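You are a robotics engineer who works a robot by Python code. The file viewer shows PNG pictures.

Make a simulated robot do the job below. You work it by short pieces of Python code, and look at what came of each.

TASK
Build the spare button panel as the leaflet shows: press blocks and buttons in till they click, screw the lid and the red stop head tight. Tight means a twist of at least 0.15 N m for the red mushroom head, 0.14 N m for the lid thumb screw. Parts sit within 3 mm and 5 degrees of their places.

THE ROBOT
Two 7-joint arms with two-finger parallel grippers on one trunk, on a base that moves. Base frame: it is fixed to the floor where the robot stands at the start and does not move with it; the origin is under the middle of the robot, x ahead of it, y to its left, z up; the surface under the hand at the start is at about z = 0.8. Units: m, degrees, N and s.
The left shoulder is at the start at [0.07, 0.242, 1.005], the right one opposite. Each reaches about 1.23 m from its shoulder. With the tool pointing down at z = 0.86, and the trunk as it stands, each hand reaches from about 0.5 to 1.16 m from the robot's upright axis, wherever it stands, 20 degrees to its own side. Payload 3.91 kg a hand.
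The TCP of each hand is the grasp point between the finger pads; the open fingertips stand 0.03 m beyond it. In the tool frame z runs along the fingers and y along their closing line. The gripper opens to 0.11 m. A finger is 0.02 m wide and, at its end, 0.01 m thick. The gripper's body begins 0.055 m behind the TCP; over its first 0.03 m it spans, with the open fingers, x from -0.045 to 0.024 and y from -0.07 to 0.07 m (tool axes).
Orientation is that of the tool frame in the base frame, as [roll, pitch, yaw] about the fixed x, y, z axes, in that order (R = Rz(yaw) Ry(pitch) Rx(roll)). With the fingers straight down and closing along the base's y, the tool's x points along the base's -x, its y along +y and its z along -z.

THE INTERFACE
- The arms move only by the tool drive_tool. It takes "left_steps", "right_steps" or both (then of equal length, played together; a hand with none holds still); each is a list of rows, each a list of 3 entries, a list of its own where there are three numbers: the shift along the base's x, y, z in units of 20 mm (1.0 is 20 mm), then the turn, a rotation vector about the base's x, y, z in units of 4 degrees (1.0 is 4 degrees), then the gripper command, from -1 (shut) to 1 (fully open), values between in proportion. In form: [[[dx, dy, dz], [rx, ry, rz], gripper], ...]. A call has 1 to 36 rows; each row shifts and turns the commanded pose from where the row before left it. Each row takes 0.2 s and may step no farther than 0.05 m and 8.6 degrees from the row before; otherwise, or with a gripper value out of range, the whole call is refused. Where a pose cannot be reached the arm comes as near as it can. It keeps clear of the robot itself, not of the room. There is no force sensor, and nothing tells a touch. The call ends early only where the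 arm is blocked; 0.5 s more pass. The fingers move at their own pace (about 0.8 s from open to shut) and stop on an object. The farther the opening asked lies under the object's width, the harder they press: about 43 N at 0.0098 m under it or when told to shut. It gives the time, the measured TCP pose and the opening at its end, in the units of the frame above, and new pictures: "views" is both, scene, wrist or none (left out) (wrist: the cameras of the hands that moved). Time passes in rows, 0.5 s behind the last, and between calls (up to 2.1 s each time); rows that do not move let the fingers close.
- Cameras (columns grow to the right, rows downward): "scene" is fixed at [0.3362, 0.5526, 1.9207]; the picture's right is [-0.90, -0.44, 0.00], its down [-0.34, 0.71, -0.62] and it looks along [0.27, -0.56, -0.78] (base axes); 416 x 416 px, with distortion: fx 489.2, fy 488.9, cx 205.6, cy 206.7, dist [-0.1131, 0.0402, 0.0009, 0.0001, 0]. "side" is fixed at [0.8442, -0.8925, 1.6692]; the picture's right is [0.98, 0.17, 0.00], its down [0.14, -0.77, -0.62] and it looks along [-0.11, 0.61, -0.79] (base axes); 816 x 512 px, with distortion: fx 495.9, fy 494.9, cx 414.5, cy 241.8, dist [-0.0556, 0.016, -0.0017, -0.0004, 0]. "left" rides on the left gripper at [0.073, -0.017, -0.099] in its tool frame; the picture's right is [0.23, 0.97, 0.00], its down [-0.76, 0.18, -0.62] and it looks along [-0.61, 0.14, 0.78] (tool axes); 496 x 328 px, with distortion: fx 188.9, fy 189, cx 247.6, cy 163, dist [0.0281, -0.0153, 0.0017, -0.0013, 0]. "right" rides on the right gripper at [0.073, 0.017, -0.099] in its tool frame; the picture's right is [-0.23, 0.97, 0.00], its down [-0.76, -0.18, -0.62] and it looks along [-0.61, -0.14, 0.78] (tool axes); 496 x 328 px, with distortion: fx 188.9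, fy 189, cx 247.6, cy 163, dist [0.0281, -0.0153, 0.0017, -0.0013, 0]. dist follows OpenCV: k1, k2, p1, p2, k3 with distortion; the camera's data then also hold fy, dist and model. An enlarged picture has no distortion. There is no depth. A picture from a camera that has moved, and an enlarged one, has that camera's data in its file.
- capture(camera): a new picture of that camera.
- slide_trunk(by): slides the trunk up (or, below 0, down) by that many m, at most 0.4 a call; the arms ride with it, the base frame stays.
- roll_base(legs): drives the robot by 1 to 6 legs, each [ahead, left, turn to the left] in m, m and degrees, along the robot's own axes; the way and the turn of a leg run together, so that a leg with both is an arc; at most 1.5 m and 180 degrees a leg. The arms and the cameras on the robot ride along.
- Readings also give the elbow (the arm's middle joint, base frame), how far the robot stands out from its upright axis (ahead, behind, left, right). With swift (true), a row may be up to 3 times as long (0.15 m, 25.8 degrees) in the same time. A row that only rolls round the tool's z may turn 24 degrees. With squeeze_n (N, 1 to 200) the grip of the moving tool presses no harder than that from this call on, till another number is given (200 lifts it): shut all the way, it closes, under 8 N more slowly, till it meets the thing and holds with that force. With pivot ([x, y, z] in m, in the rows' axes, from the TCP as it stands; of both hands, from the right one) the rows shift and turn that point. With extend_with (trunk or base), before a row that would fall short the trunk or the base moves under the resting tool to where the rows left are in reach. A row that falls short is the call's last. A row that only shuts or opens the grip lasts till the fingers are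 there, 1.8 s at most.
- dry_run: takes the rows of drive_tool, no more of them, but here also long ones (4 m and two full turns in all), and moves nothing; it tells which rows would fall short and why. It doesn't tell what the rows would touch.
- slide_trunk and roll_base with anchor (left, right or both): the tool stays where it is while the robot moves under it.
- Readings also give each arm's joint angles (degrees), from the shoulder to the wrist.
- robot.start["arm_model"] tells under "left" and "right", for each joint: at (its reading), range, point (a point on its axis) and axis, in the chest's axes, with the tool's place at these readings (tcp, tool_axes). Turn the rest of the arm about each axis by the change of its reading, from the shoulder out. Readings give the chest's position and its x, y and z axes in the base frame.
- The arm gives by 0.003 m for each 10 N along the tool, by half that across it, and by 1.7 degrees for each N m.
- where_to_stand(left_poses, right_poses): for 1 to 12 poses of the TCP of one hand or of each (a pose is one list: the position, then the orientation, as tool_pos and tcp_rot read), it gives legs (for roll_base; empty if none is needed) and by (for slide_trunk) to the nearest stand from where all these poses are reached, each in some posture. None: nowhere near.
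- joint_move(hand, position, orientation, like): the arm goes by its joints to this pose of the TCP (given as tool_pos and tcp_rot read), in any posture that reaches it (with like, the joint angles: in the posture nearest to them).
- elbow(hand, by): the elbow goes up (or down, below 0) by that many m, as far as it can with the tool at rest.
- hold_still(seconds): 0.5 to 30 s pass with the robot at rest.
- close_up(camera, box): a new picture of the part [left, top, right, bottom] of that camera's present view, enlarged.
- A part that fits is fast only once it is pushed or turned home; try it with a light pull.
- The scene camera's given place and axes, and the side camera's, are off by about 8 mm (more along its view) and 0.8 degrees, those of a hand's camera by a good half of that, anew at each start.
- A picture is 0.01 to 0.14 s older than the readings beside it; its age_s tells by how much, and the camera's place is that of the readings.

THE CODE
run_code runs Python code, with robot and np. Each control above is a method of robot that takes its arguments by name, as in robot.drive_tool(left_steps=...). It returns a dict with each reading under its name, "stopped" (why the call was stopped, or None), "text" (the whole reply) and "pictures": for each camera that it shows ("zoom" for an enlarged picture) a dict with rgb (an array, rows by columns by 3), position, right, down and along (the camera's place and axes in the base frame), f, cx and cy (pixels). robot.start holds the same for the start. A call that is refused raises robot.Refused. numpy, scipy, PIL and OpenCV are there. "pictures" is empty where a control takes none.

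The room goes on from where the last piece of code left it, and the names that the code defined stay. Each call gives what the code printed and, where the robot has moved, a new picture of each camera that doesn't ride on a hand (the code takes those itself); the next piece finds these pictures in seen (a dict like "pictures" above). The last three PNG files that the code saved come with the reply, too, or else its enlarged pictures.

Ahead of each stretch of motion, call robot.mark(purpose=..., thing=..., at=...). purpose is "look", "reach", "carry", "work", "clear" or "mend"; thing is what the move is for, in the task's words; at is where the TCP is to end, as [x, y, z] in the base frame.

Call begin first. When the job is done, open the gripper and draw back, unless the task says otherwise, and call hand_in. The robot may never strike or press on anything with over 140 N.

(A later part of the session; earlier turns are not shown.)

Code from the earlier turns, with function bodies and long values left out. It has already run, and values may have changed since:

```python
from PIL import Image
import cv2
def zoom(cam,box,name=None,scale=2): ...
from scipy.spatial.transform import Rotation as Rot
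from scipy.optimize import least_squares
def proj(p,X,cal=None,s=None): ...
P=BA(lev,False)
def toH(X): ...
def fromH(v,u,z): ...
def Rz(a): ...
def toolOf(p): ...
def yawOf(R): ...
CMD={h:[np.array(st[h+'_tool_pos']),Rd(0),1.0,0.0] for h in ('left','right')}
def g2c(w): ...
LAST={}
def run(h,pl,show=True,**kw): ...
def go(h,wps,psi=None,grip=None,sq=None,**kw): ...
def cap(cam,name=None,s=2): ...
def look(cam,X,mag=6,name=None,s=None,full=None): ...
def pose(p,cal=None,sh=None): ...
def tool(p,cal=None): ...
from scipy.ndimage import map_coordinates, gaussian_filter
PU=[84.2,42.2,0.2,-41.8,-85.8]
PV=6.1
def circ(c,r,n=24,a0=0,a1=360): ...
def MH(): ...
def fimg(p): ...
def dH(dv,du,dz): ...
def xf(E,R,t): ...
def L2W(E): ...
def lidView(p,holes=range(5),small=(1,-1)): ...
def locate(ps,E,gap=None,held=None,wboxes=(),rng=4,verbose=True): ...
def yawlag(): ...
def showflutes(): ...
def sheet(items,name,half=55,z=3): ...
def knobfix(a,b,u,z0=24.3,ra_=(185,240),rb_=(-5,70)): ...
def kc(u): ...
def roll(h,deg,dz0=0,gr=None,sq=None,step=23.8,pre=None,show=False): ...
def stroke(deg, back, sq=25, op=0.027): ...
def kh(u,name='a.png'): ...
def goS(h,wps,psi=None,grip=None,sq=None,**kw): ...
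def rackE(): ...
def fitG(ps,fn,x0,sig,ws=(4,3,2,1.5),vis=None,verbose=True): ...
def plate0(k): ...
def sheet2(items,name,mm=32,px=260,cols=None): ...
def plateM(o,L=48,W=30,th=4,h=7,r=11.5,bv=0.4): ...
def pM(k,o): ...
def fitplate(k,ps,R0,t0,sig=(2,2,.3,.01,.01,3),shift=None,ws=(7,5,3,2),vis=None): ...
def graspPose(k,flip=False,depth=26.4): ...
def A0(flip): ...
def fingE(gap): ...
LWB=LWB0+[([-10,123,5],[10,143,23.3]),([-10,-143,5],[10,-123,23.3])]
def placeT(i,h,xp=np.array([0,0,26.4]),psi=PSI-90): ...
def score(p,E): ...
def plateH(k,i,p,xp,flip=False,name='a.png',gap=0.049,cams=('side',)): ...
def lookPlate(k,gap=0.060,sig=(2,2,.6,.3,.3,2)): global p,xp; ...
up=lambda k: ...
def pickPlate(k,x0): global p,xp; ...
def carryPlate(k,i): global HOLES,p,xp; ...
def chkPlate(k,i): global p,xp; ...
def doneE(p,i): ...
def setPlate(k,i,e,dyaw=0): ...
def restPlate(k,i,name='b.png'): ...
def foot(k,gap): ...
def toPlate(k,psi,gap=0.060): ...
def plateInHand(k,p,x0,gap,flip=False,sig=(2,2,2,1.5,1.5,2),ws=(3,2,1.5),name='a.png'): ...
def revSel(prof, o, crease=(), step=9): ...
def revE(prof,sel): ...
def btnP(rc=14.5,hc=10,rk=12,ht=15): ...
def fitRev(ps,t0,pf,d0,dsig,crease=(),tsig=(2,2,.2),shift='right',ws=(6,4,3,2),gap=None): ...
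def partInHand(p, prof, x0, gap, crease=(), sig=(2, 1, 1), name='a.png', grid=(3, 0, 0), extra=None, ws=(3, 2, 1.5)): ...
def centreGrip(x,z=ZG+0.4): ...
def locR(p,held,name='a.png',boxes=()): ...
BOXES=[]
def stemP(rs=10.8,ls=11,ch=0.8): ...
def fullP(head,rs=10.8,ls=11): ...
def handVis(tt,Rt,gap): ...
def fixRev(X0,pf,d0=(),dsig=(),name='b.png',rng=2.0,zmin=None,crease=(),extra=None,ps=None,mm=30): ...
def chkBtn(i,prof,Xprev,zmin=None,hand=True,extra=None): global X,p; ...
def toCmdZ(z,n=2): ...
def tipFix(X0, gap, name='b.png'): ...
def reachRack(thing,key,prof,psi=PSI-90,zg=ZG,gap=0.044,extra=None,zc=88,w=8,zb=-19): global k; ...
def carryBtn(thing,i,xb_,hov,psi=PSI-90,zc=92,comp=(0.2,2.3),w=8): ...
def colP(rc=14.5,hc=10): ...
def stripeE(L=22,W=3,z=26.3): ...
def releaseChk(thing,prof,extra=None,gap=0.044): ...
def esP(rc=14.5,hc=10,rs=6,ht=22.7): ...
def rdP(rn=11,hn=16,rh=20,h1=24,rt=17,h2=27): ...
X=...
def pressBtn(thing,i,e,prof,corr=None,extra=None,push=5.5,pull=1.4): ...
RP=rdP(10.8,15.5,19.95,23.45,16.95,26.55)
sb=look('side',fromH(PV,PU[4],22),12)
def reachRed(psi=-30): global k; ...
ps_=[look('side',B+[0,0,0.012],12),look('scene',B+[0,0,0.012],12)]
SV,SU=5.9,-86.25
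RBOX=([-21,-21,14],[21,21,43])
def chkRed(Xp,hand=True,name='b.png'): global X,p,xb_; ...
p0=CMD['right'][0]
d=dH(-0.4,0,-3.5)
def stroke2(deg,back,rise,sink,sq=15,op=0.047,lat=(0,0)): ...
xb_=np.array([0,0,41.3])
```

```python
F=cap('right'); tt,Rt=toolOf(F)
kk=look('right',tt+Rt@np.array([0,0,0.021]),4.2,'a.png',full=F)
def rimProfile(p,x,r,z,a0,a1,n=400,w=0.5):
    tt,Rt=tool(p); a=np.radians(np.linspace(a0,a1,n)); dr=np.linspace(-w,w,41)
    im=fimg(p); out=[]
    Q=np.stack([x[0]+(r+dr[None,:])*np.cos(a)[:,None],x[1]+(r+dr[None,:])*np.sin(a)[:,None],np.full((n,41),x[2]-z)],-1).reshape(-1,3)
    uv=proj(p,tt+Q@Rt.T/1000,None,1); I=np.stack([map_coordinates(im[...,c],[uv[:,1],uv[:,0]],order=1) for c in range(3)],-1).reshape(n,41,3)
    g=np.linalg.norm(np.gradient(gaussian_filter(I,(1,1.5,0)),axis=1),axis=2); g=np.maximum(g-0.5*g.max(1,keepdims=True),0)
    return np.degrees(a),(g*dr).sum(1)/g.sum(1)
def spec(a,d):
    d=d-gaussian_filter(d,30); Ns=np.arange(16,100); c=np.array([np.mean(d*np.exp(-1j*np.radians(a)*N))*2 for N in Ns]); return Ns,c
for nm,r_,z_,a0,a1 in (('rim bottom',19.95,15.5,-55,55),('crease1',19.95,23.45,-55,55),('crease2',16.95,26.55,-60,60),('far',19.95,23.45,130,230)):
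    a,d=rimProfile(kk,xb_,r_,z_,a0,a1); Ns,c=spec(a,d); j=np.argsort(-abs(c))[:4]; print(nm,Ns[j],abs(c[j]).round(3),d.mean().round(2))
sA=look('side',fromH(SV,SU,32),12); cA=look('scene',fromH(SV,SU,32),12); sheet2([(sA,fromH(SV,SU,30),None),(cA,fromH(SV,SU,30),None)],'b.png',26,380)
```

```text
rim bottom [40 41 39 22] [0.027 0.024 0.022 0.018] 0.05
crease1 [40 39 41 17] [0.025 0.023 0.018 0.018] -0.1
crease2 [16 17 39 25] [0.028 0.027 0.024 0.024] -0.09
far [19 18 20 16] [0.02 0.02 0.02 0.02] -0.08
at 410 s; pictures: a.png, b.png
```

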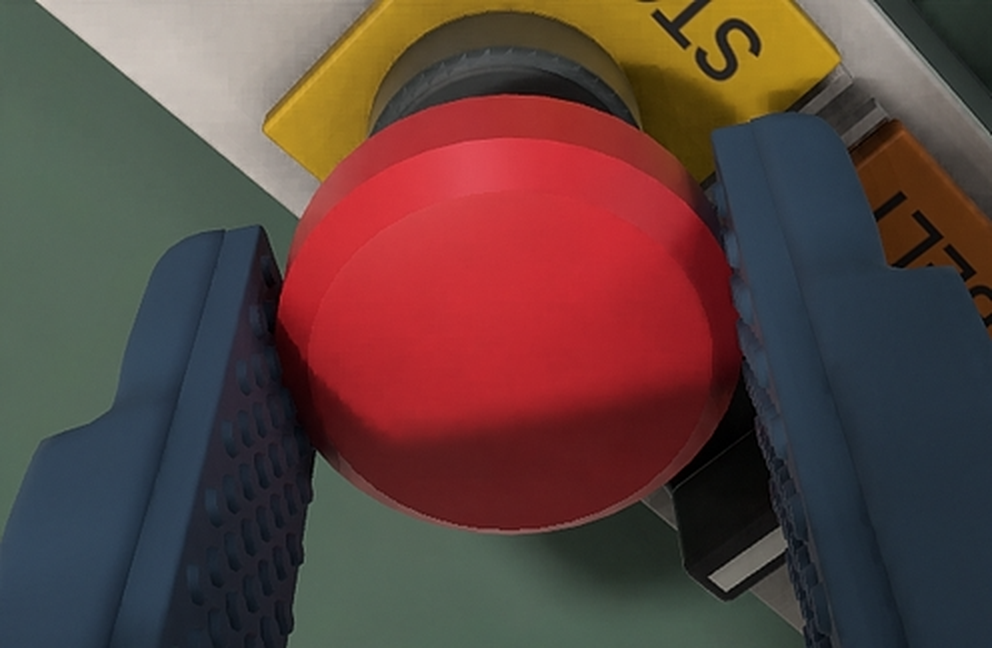

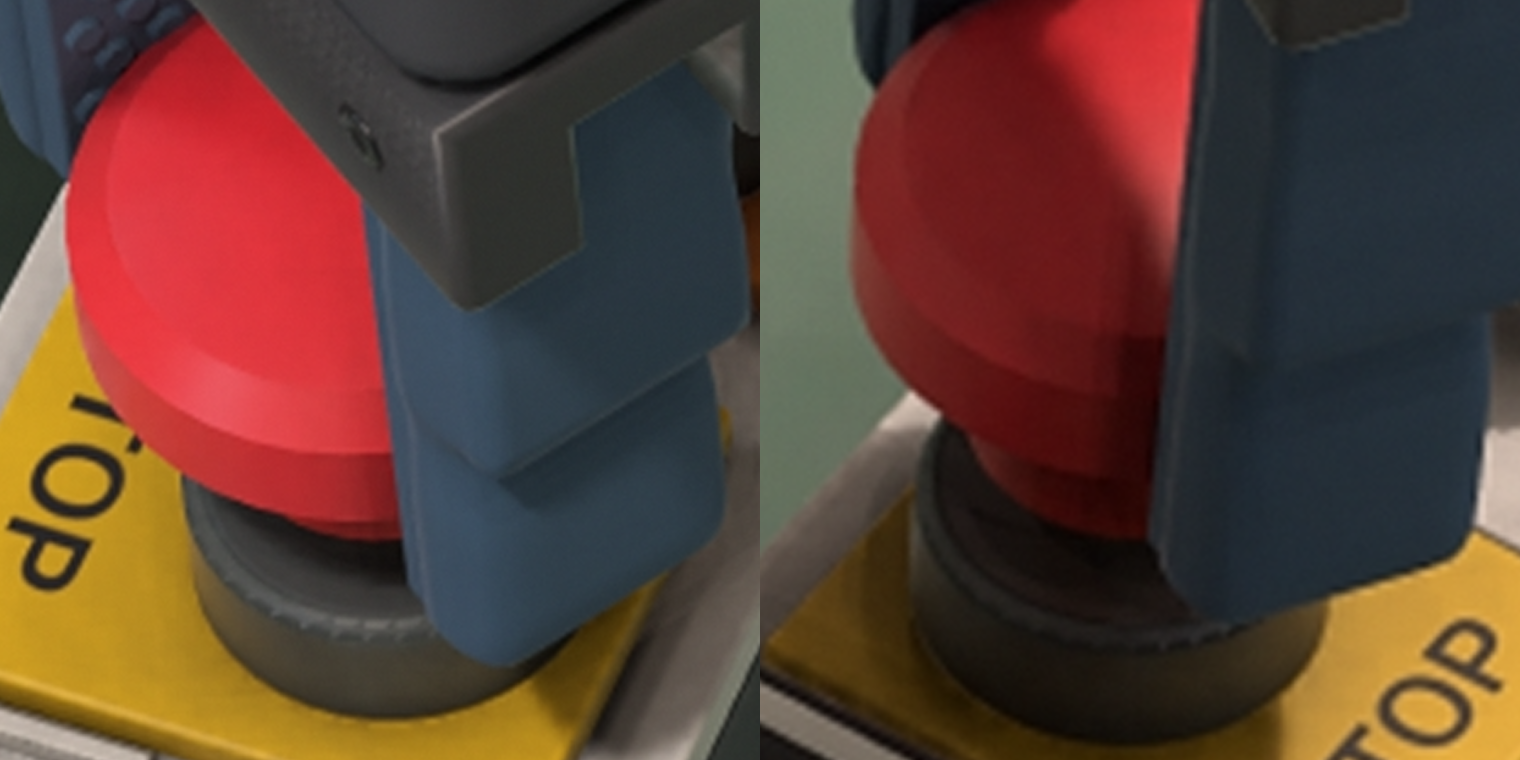

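```python
def phase(x=None,n=3):
    F=cap('right'); tt,Rt=toolOf(F); cs=[]
    for i in range(n):
        kk=look('right',tt+Rt@np.array([0.008,0,0.023]),5.5,full=F)
        if i==0: x=partInHand(kk,RP,xb_,0.0394,grid=(1,0,0),sig=(2,1,.5),name=None,crease=(4,5))
        for r_,z_ in ((19.95,15.5),(19.95,23.45)):
            a,d=rimProfile(kk,x,r_,z_,-54,54); d=d-gaussian_filter(d,30); cs.append(np.mean(d*np.exp(-1j*np.radians(a)*40))*2)
    cs=np.array(cs); ph=-np.degrees(np.angle(cs))/40; c=cs.mean(); print('  phase in hand',(ph%9).round(2),'amp',round(abs(c),3)); return (-np.degrees(np.angle(c))/40)%9
def yawVis():
    p=look('right',fromH(0,PU[4]-20,10),1.8,full=cap('right')); E=np.vstack([lidView(p,[],small=()),doneE(p,0)]); E=L2W(E[E[:,2]>-20])
    locate([p],E,0.040,RBOX,LWB+BOXES,rng=3,verbose=False); return round((yawOf(tool(p)[1])-CMD['right'][3]+180)%360-180,2)
def twist(d,n=2,sq=None):
    p_,R,g,ps=CMD['right']; run('right',([(p_,Rz(d*(i+1)/n)@R,g) for i in range(n)],ps+d),show=False,**({'squeeze_n':sq} if sq else {}))
    print(d,'lag',yawlag(),yawVis(),'gap',LAST['right_finger_gap'],'J7',LAST['right_joint angles'][6])
ph=[phase()]; print(yawlag(),yawVis())
twist(-3); ph.append(phase()); print(ph)
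```

```text
fit n=93/94 med=0.41px
  part in tool [-0.92 -0.02 41.32]
  phase in hand [2.11 2.19 2.09 2.25 2.14 2.24] amp 0.028
(np.float64(-0.46), np.float64(-0.4)) -0.49
-3 lag (np.float64(-0.14), np.float64(-0.1)) -0.15 gap 0.0384 J7 159.6
  fit n=89/92 med=0.38px
  part in tool [-0.92 -0.   41.31]
  phase in hand [2.07 2.26 2.04 2.25 2.08 2.27] amp 0.03
[np.float64(2.180846590847968), np.float64(2.179756248657837)]
at 411 s; pictures: scene, side, 975_zoom.png, 976_zoom.png, 977_zoom.png
```

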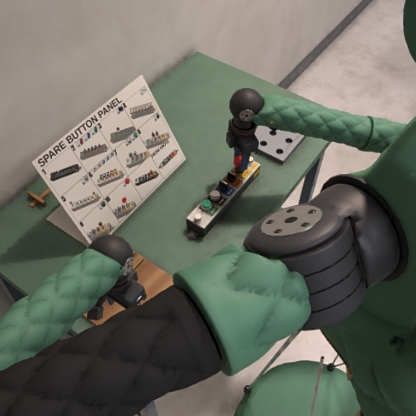

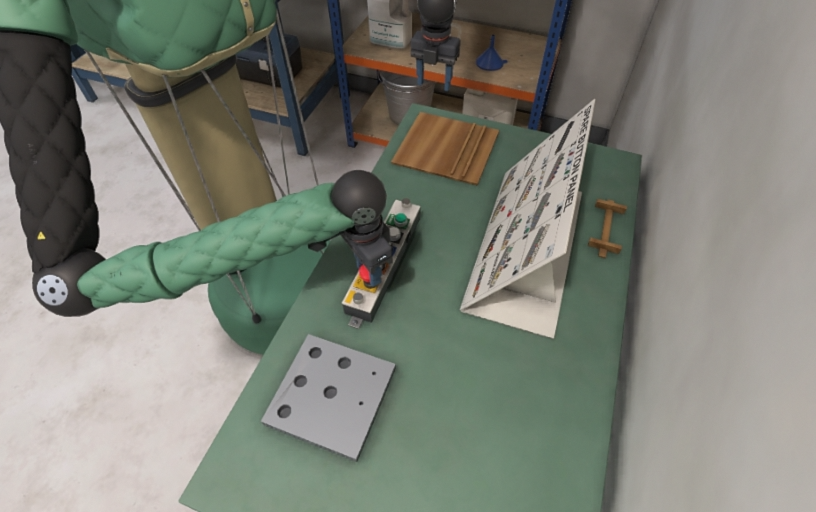

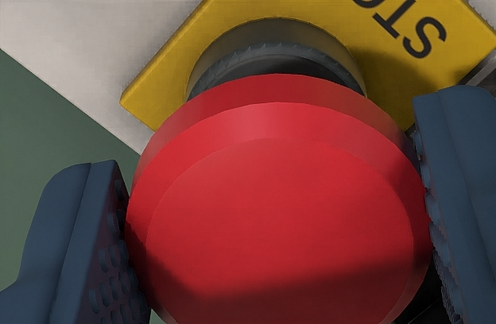

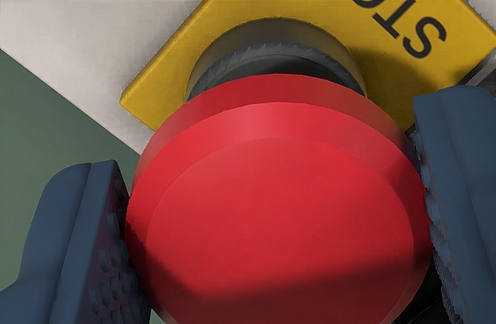

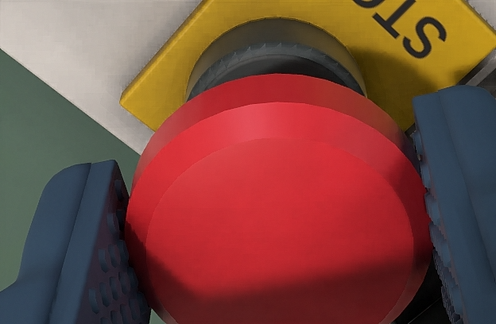

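```python
sB=look('side',fromH(SV,SU,32),12); cB=look('scene',fromH(SV,SU,32),12)
def ring(p,r,z,a0,a1,dz=2.2):
    a=np.radians(np.linspace(a0,a1,700)); zz=np.linspace(dz,-dz,50)
    Q=np.array([fromH(SV+r*np.cos(t),SU+r*np.sin(t),z+h) for h in zz for t in a]); uv=proj(p,Q,None,1); im=np.asarray(p['rgb']).astype(float)
    I=map_coordinates(im.mean(2),[uv[:,1],uv[:,0]],order=3).reshape(50,700); I=I-gaussian_filter(I,(0,30)); return np.clip(128+I*10,0,255).astype(np.uint8)
Image.fromarray(cv2.resize(np.vstack([ring(q,13.9,20.0,-140,-50) for q in (sb,ps_[0],sA,sB)]),None,fx=1.5,fy=2.5)).save('a.png')
def headFit(ps,X0):
    tt=X0-CMD['right'][1]@xb_/1000; vis=handVis(tt,CMD['right'][1],0.040); S={id(q):revE(RP,revSel(RP,(pose(q)[1]-X0)*1000,(4,5),4)) for q in ps}
    def fn(q,x):
        R=Rot.from_rotvec(MH()@np.radians([x[3],x[4],0])).as_matrix(); return xf(S[id(q)]-[0,0,20,0,0,0],R,X0+[0,0,0.020]+dH(*x[:3]))
    x=fitG(ps,fn,np.zeros(5),[1,1,1,2,2],ws=(3,2,1.5),vis=vis); print('  rim centre off',(toH(X0)+x[:3]-[SV,SU,21]).round(2),'tilt about v,u',x[3:].round(2)); return [(q,X0+[0,0,.012],fn(q,x)) for q in ps]
it=headFit([sA,cA],X); it=headFit([sB,cB],X); sheet2(it,'b.png',30,380)
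```

```text
fit n=156/170 med=0.18px
  rim centre off [-0.01  0.71  5.47] tilt about v,u [0.34 0.42]
  fit n=157/169 med=0.21px
  rim centre off [0.24 0.49 5.49] tilt about v,u [ 0.35 -0.13]
at 411 s; pictures: a.png, b.png
```

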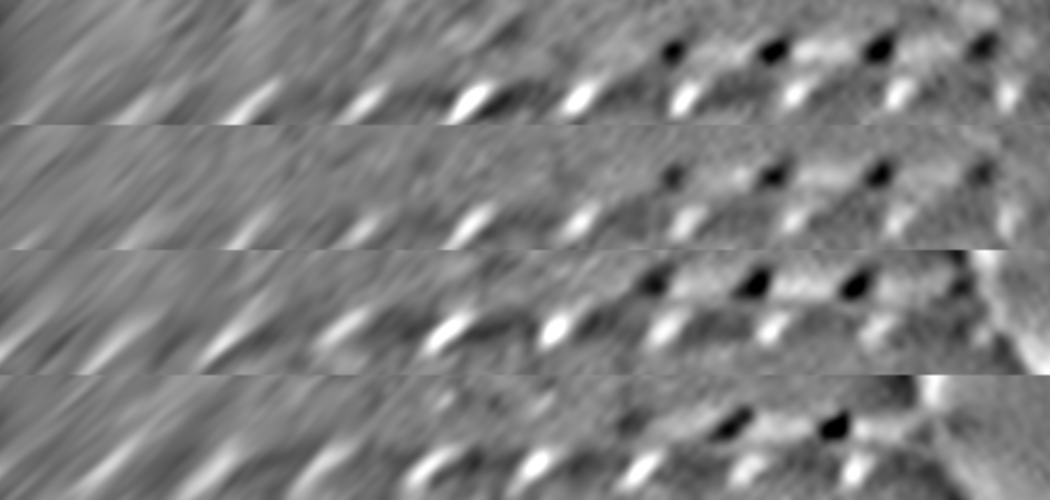

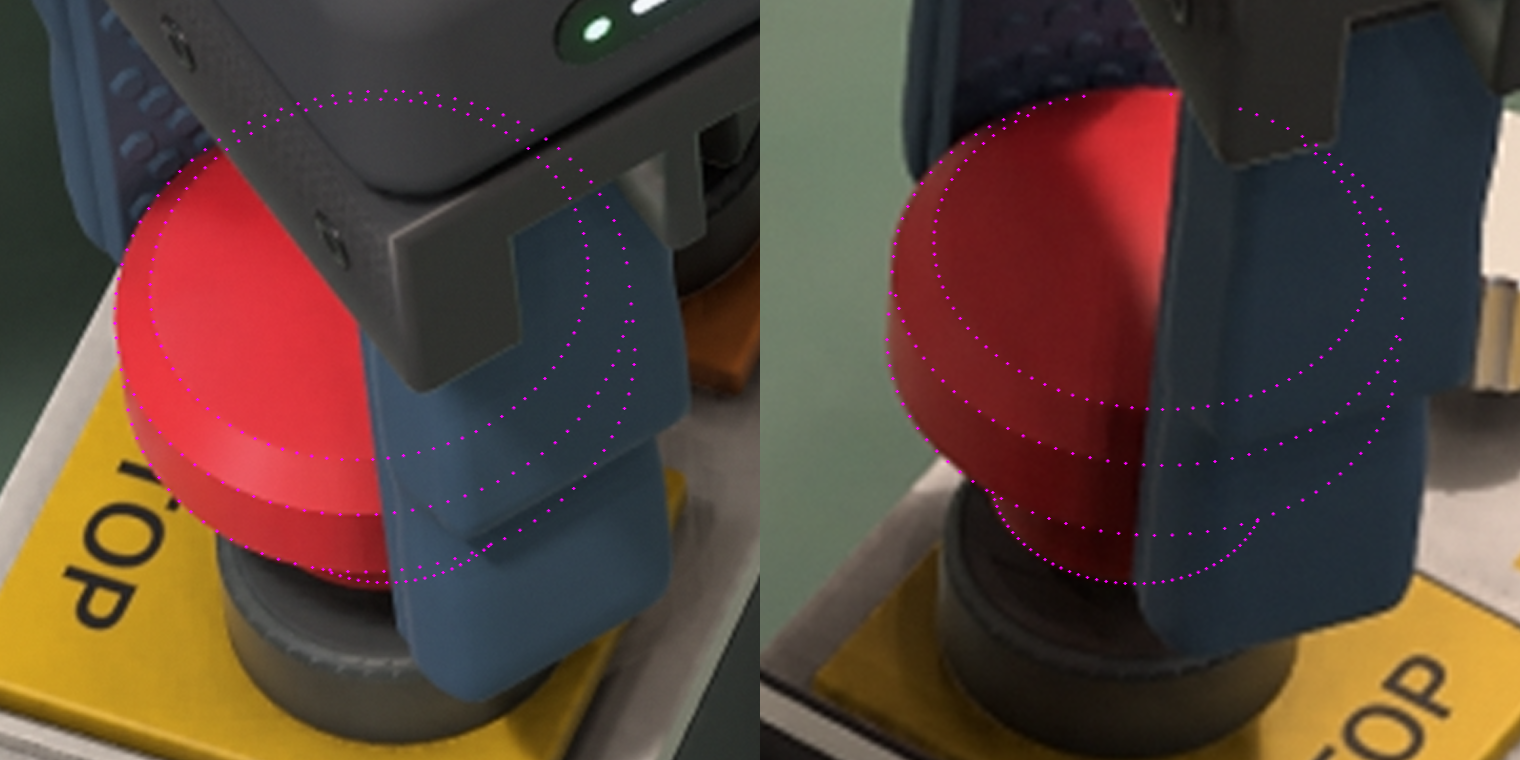

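```python
def bodyFit(name='a.png',X0=None):
    X0=fromH(SV,SU,9.4) if X0 is None else X0
    ps=[look('side',X0+[0,0,0.012],12),look('scene',X0+[0,0,0.012],12)]; pr=[(0,0),(14.45,0),(14.45,10.3),(13.3,11.6),(0,11.6)]
    tt=CMD['right'][0]; vis=handVis(tt,CMD['right'][1],LAST['right_finger_gap']+0.001); S={}
    for q in ps:
        E=revE(pr,revSel(pr,(pose(q)[1]-X0)*1000,(),4)); S[id(q)]=E[E[:,2]<9]
    fn=lambda q,x: xf(S[id(q)],np.eye(3),X0+dH(*x))
    z0=max((sum(score(q,fn(q,[0,0,z])[vis(q,fn(q,[0,0,z]))]) for q in ps),z) for z in np.arange(-1,3.1,0.25))[1]
    x=fitG(ps,fn,[0,0,z0],[1,1,1],ws=(3,2,1.5),vis=vis); B=toH(X0)+x; print('  body at',B.round(2))
    if name: sheet2([(q,X0+[0,0,.012],fn(q,x)[vis(q,fn(q,x))]) for q in ps],name,30,330)
    return B,ps
b0,_=bodyFit(None)
robot.mark(purpose='work',thing='emergency stop body',at=[float(a) for a in CMD['right'][0]+dH(0,0,3.5)])
go('right',[CMD['right'][0]+dH(0,0,3.5)],n=3)
b1,ps1=bodyFit('a.png'); e=chkRed(fromH(SV,SU,27.0),hand=False)
```

```text
fit n=63/63 med=0.18px
  body at [  6.1  -86.17   9.43]
right t=411.6 pos=[ 0.6598 -0.3771  0.909 ] d(mm)=[ 0.4 -0.2 -0.5] drot=[ 0.   -0.28  0.2 ] gap=0.0384 stop=None
  fit n=61/69 med=0.21px
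  body at [  5.7  -86.2   10.57]
  fit n=117/125 med=0.25px
  part in tool [-0.96 -0.08 41.57]
  fit n=102/112 med=0.19px
  fixed cams: at [  5.36 -85.54  28.59] dims []
  off [-0.54  0.71  7.59] cmd z 6.92 lag (np.float64(0.05), np.float64(0.2))
at 412 s; pictures: scene, side, a.png, b.png
```

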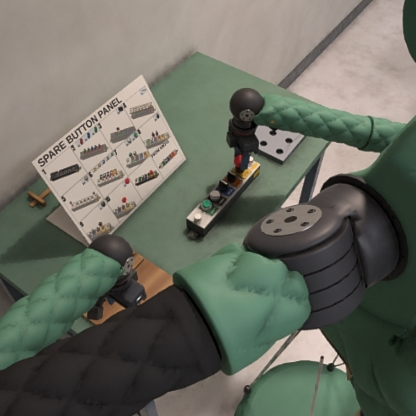

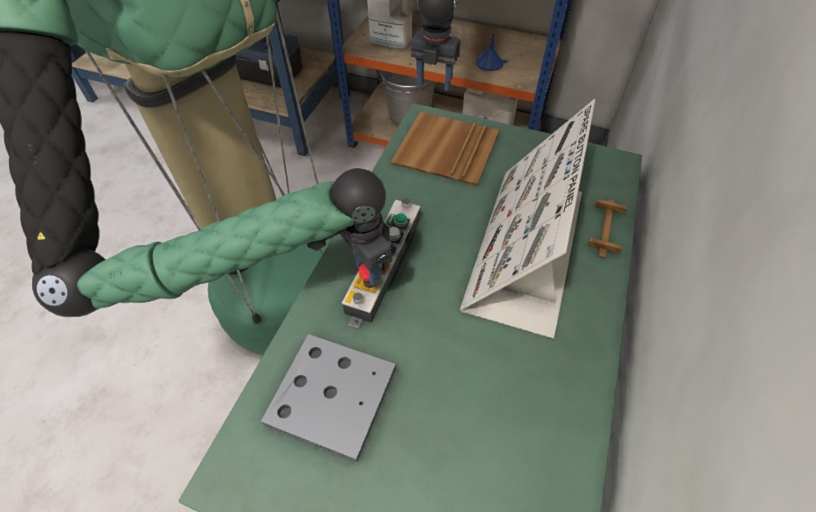

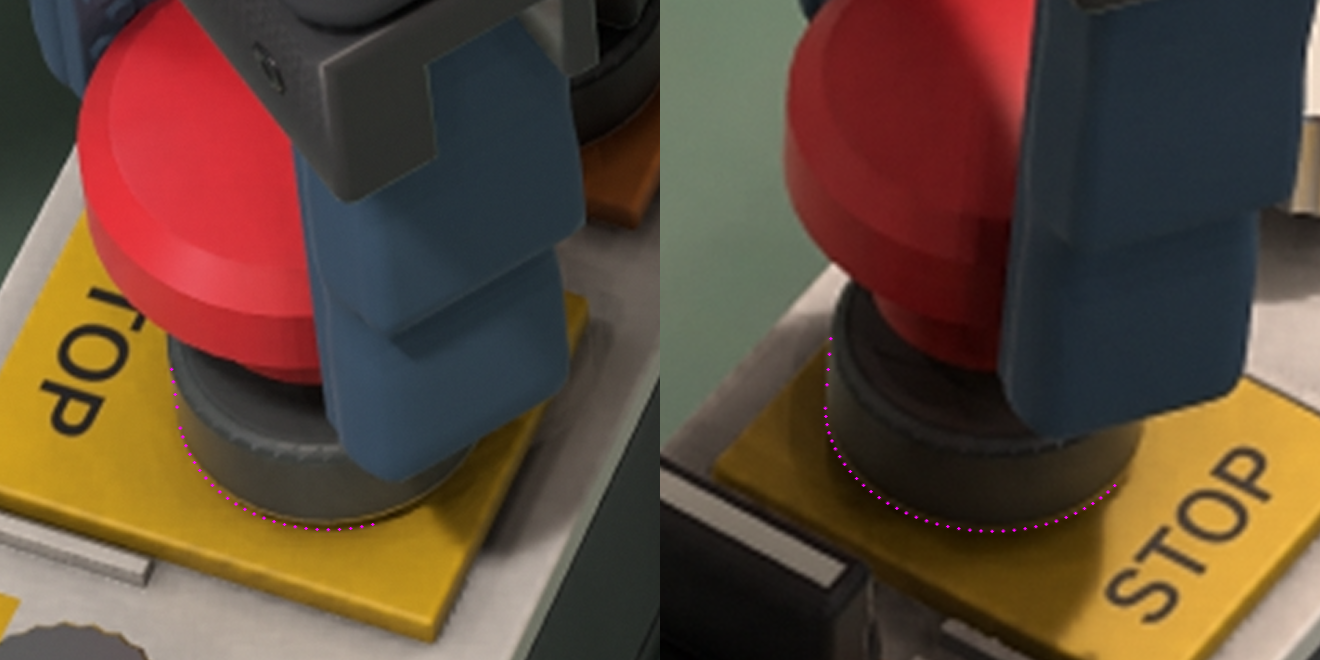

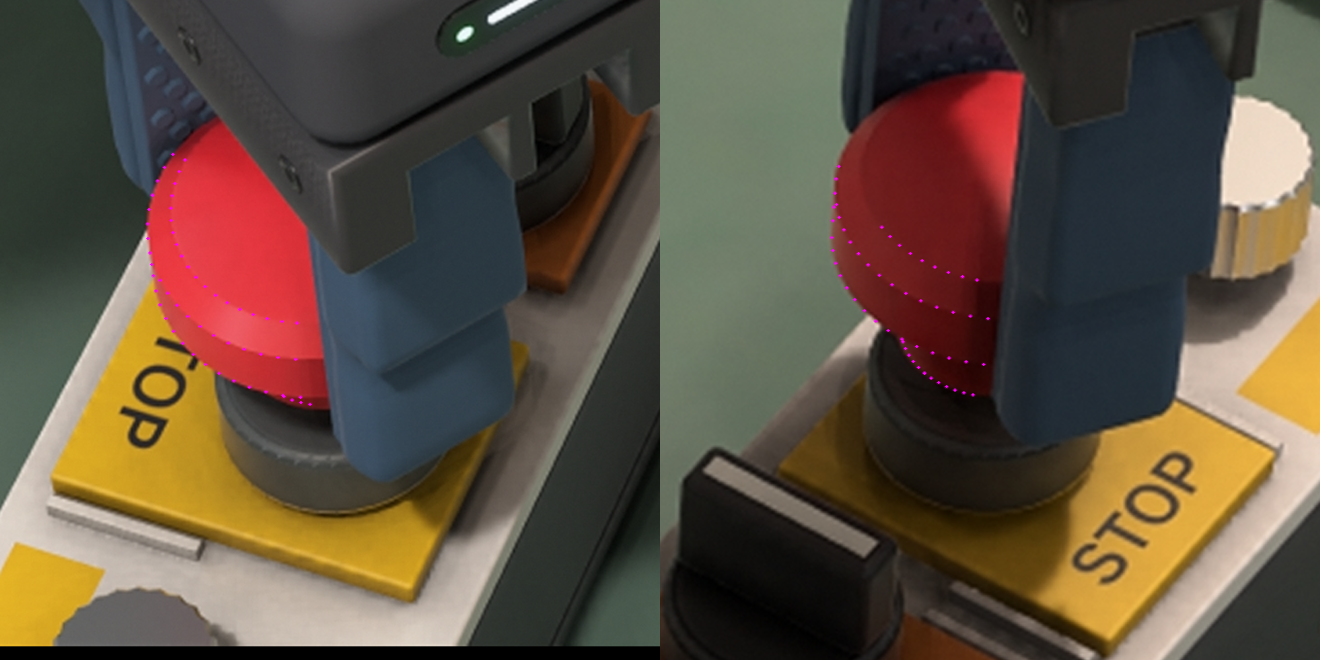

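```python
FSc=cap('scene'); FS=cap('side')
qs=[zoom('scene',[128,158,168,198]) for i in range(6)]
q=qs[0]; q['rgb']=np.mean([a['rgb'] for a in qs],0); q.update(cam='scene',s=3)
im=np.clip(q['rgb']*1.35,0,255).astype(np.uint8); Image.fromarray(im).resize((im.shape[1]*3,im.shape[0]*3),Image.LANCZOS).save('a.png')
q2=zoom('side',[462,225,542,315],'b.png',2)
FL=cap('left','c.png')
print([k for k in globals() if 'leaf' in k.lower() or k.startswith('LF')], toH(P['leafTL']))
```

```text
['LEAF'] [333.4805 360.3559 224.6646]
at 412 s; pictures: a.png, b.png, c.png
```

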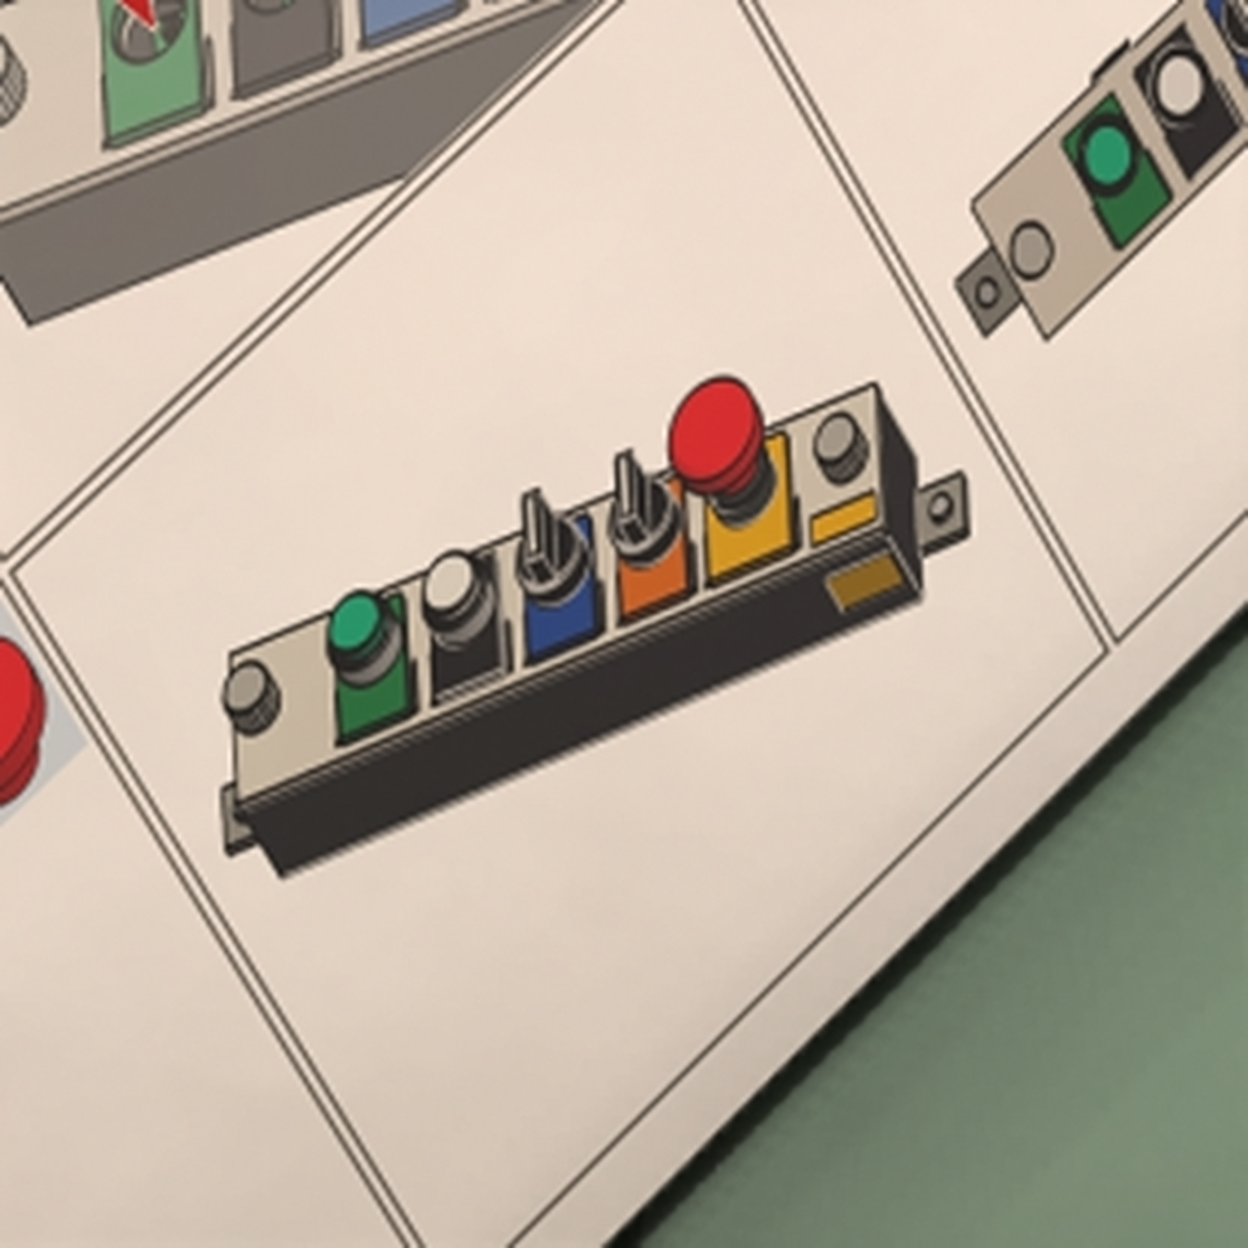

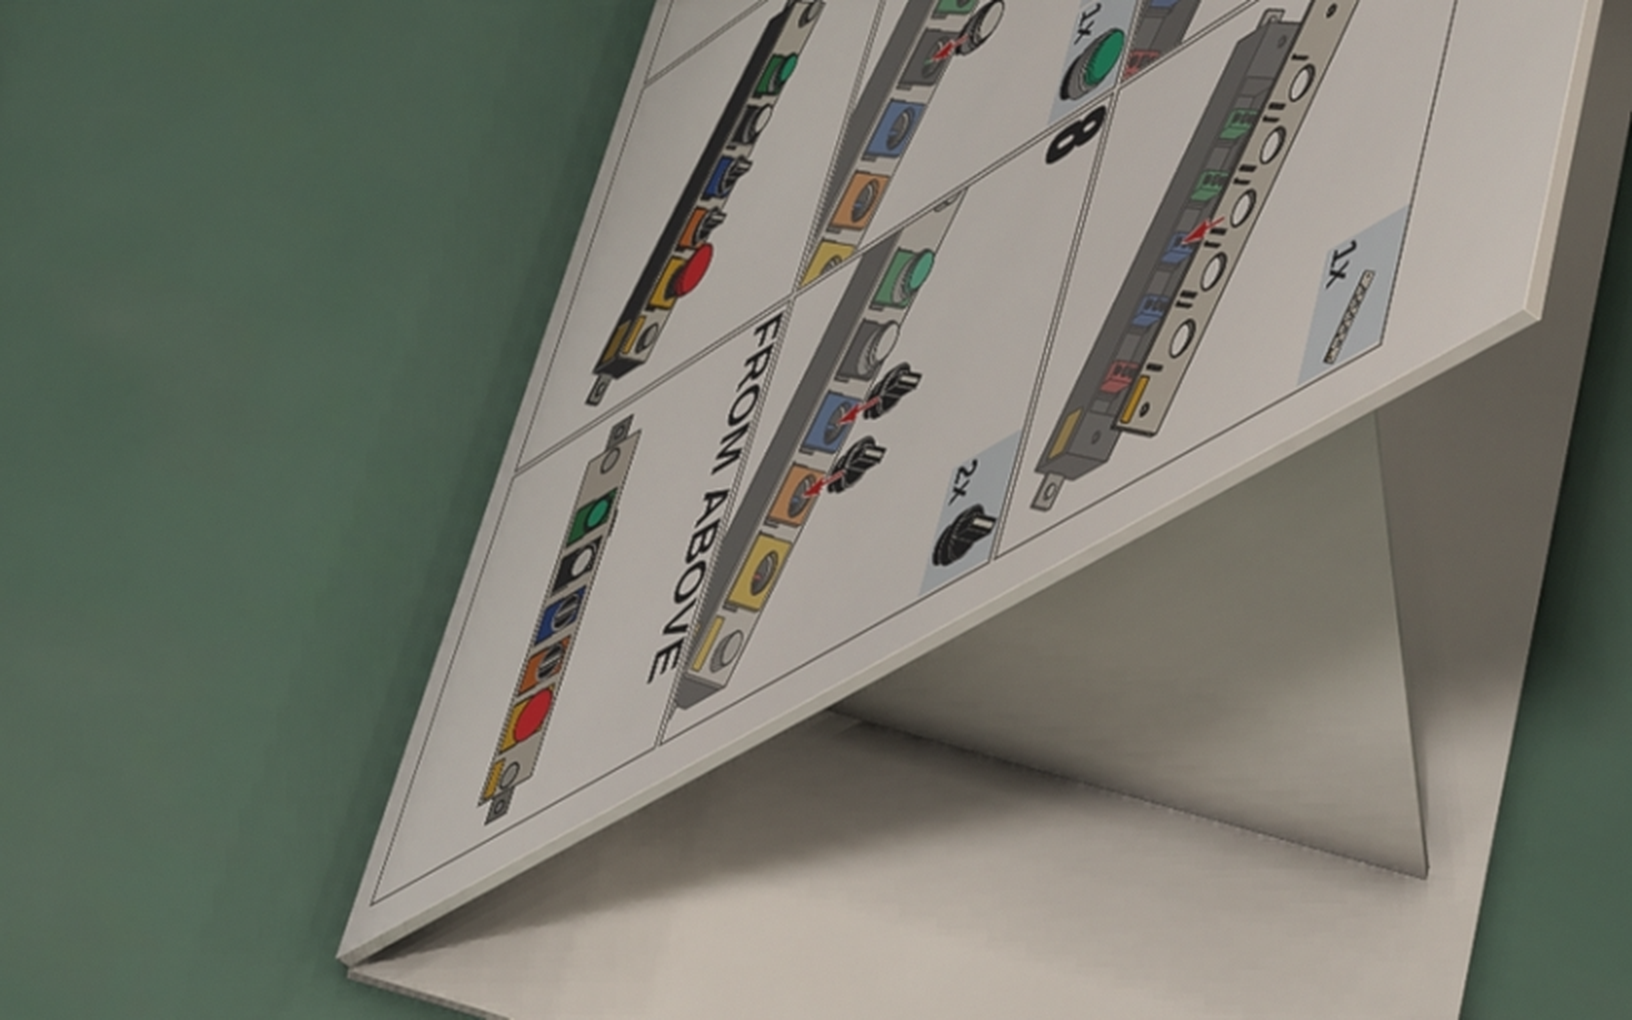

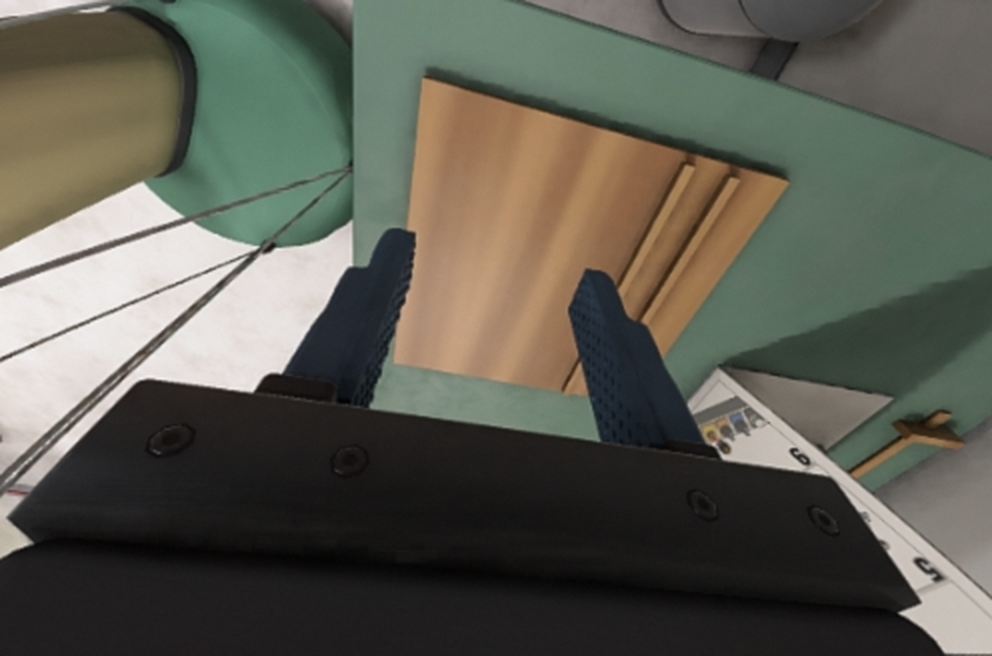

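```python
pts=[((30,146,5.1),(231,654)),((30,-146,5.1),(875,383)),((-30,146,5.1),(238,800)),((-30,-146,5.1),(886,531)),((-30,146,-38.3),(282,877)),((-30,-146,-38.3),(921,598)),
((0,133.1,23.1),(245,687)),((0,-133.1,23.1),(835,437)),((6.1,84.2,25.1),(355,621)),((6.1,42.2,25.1),(450,579)),((6.1,0.2,35.6),(533,525)),((6.1,-41.8,35.6),(626,485))]
A3=np.array([a for a,b in pts],float); B2=np.array([b for a,b in pts],float)
def pj(c,X): Xh=np.c_[X,np.ones(len(X))]; return np.c_[Xh@c[:4],Xh@c[4:8]]/(1+X@c[8:11])[:,None]
c0=np.r_[np.linalg.lstsq(np.c_[A3,np.ones(len(A3))],B2,rcond=None)[0].T.ravel(),0,0,0]
s=least_squares(lambda c:np.r_[(pj(c,A3)-B2).ravel(),c[8:]/3e-4],c0,x_scale=np.r_[np.ones(8),[1e-4]*3]); c=s.x; print((pj(c,A3)-B2).round(1).tolist(),c)
base=np.array(Image.open('a.png')); outs=[]
for h in (21.0,26.5):
    im=cv2.resize(base[350:570,600:880],None,fx=2.8,fy=2.8,interpolation=cv2.INTER_CUBIC)
    Es=[circ((6.1,-85.8,h+z),r,40) for r,z in ((20,23.45),(20,15.5),(10.8,0))]+[circ((6.1,-85.8,z),14.5,30) for z in (9.2,21)]+[circ((0,-133.1,23.1),9.7,20)]
    for E,col in zip(Es,[(0,255,255),(0,0,255),(0,255,0),(255,0,255),(255,255,255),(255,0,255)]):
        for u_,v_ in (pj(c,E[:,:3])-[600,350]+0.5)*2.8: cv2.circle(im,(int(u_),int(v_)),2,col,-1,cv2.LINE_AA)
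    outs.append(im)
Image.fromarray(np.hstack(outs)).save('b.png')
```

```text
[[-0.7, -0.6], [0.2, 0.9], [0.7, 3.4], [-1.9, -2.8], [-0.4, -1.6], [0.9, 1.2], [1.2, -1.4], [1.2, 0.8], [-0.3, -0.7], [-0.7, 1.7], [0.0, -1.1], [-0.2, 0.1]] [ -0.131   -2.2771  -1.0058 567.6697  -2.4365   0.8585  -1.7411 598.1914   0.      -0.0001  -0.0001]
at 412 s; pictures: b.png
```

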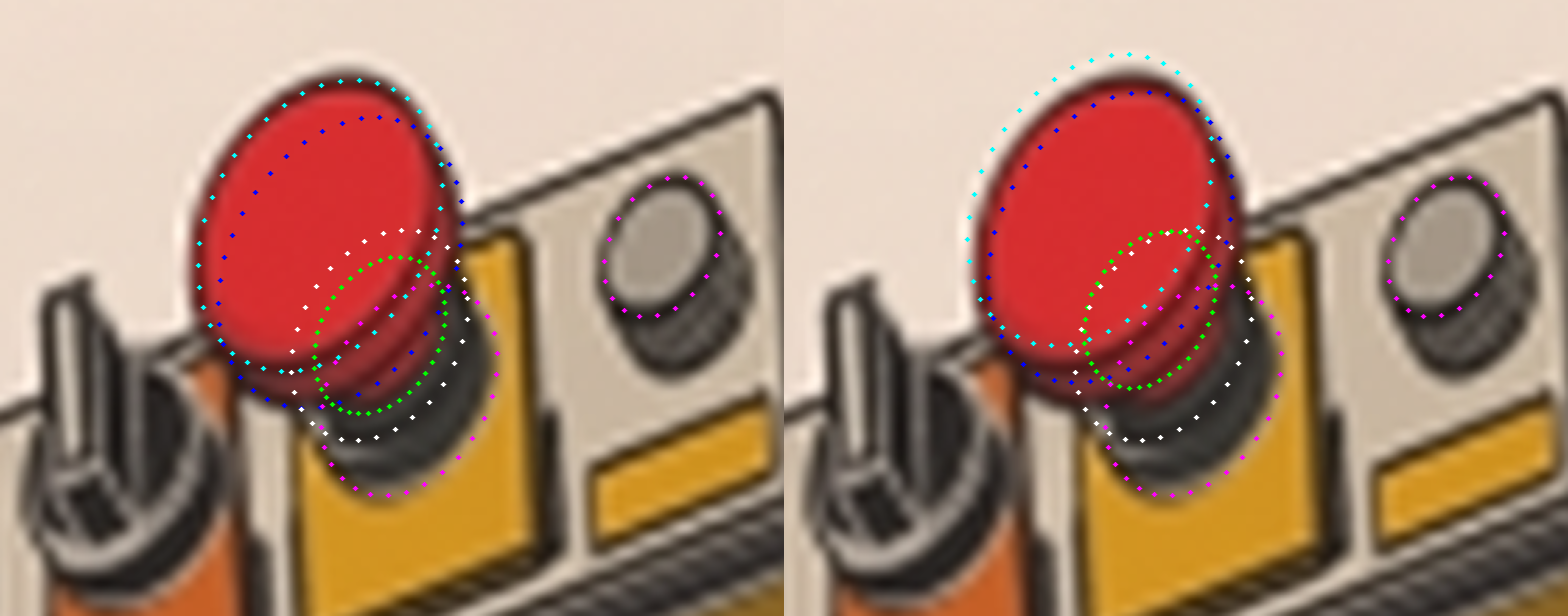

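```python
p0,R,g,ps=CMD['right']; print(toH(p0),ps,xb_)
ecc=np.array([xb_[0],xb_[1],0])/1000; axis=p0+R@ecc+dH(0.3,0,0)
robot.mark(purpose='mend',thing='emergency stop body',at=[float(a) for a in p0+dH(0,0,-2)])
poses=[(p0+dH(0,0,z),R,g) for z in (3,8,12.5)]
back=328; n=16; w=np.ones(n); w[0]=w[-1]=0.5; fr=np.cumsum(w)/w.sum()
poses+=[(axis-Rz(back*f)@R@ecc+dH(0,0,14.5),Rz(back*f)@R,g) for f in fr]
r=run('right',(poses,ps+back),swift=True,squeeze_n=22); print(r['right_joint angles'])
def bodyFit(z,name='a.png',stem=False):
    X0=fromH(SV,SU+0.3,9.4+z); ps=[look('side',X0+[0,0,0.008],12),look('scene',X0+[0,0,0.008],12)]
    pr=[(0,0),(14.45,0),(14.45,10.3),(13.3,11.6),(0,11.6)]
    if stem: pr=fullP(pr,10.75,12.7)
    vis=handVis(CMD['right'][0],CMD['right'][1],LAST['right_finger_gap']+0.001); S={}
    for q in ps:
        E=revE(pr,revSel(pr,(pose(q)[1]-X0)*1000,(),4)); S[id(q)]=E[E[:,2]<9]
    fn=lambda q,x: xf(S[id(q)],np.eye(3),X0+dH(*x)); x0=np.zeros(3)
    if stem:
        M={id(q):vis(q,fn(q,x0)) for q in ps}; ax=np.arange(-1.5,1.6,0.5)
        x0=np.array(max((sum(score(q,fn(q,[a,b,c])[M[id(q)]]) for q in ps),a,b,c) for a in ax for b in ax for c in ax)[1:])
    x=fitG(ps,fn,x0,[1,1,1],ws=(3,2,1.5),vis=vis); B=toH(X0)+x; print('  body at',B.round(2),'off hole',(B-[PV,PU[4],9.4]).round(2))
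    if name: sheet2([(q,X0+[0,0,.008],fn(q,x)[vis(q,fn(q,x))]) for q in ps],name,32,360)
    return B,ps
e=chkRed(fromH(SV,SU,42.5),hand=False)
B,_=bodyFit(e[2]-5.5,stem=True)
```

```text
[  4.7588 -86.5251  69.4875] -315 [-0.9578 -0.0814 41.5699]
right t=416.0 pos=[ 0.6607 -0.377   0.9254] d(mm)=[ 1.2 -0.5  1.4] drot=[-0.04  0.19  0.  ] gap=0.0386 stop=None
[70.6, 40.7, -99.4, 112.5, -113.0, 75.8, -147.5]
  fit n=116/125 med=0.27px
  part in tool [-1.04 -0.1  41.67]
  fit n=79/85 med=0.26px
  fixed cams: at [  6.64 -85.52  43.07] dims []
  off [ 0.74  0.73 22.07] cmd z 21.31 lag (np.float64(0.09), np.float64(0.0))
  fit n=131/142 med=0.33px
  body at [  6.19 -85.7   25.45] off hole [ 0.09  0.1  16.05]
at 416 s; pictures: scene, side, b.png, a.png
```

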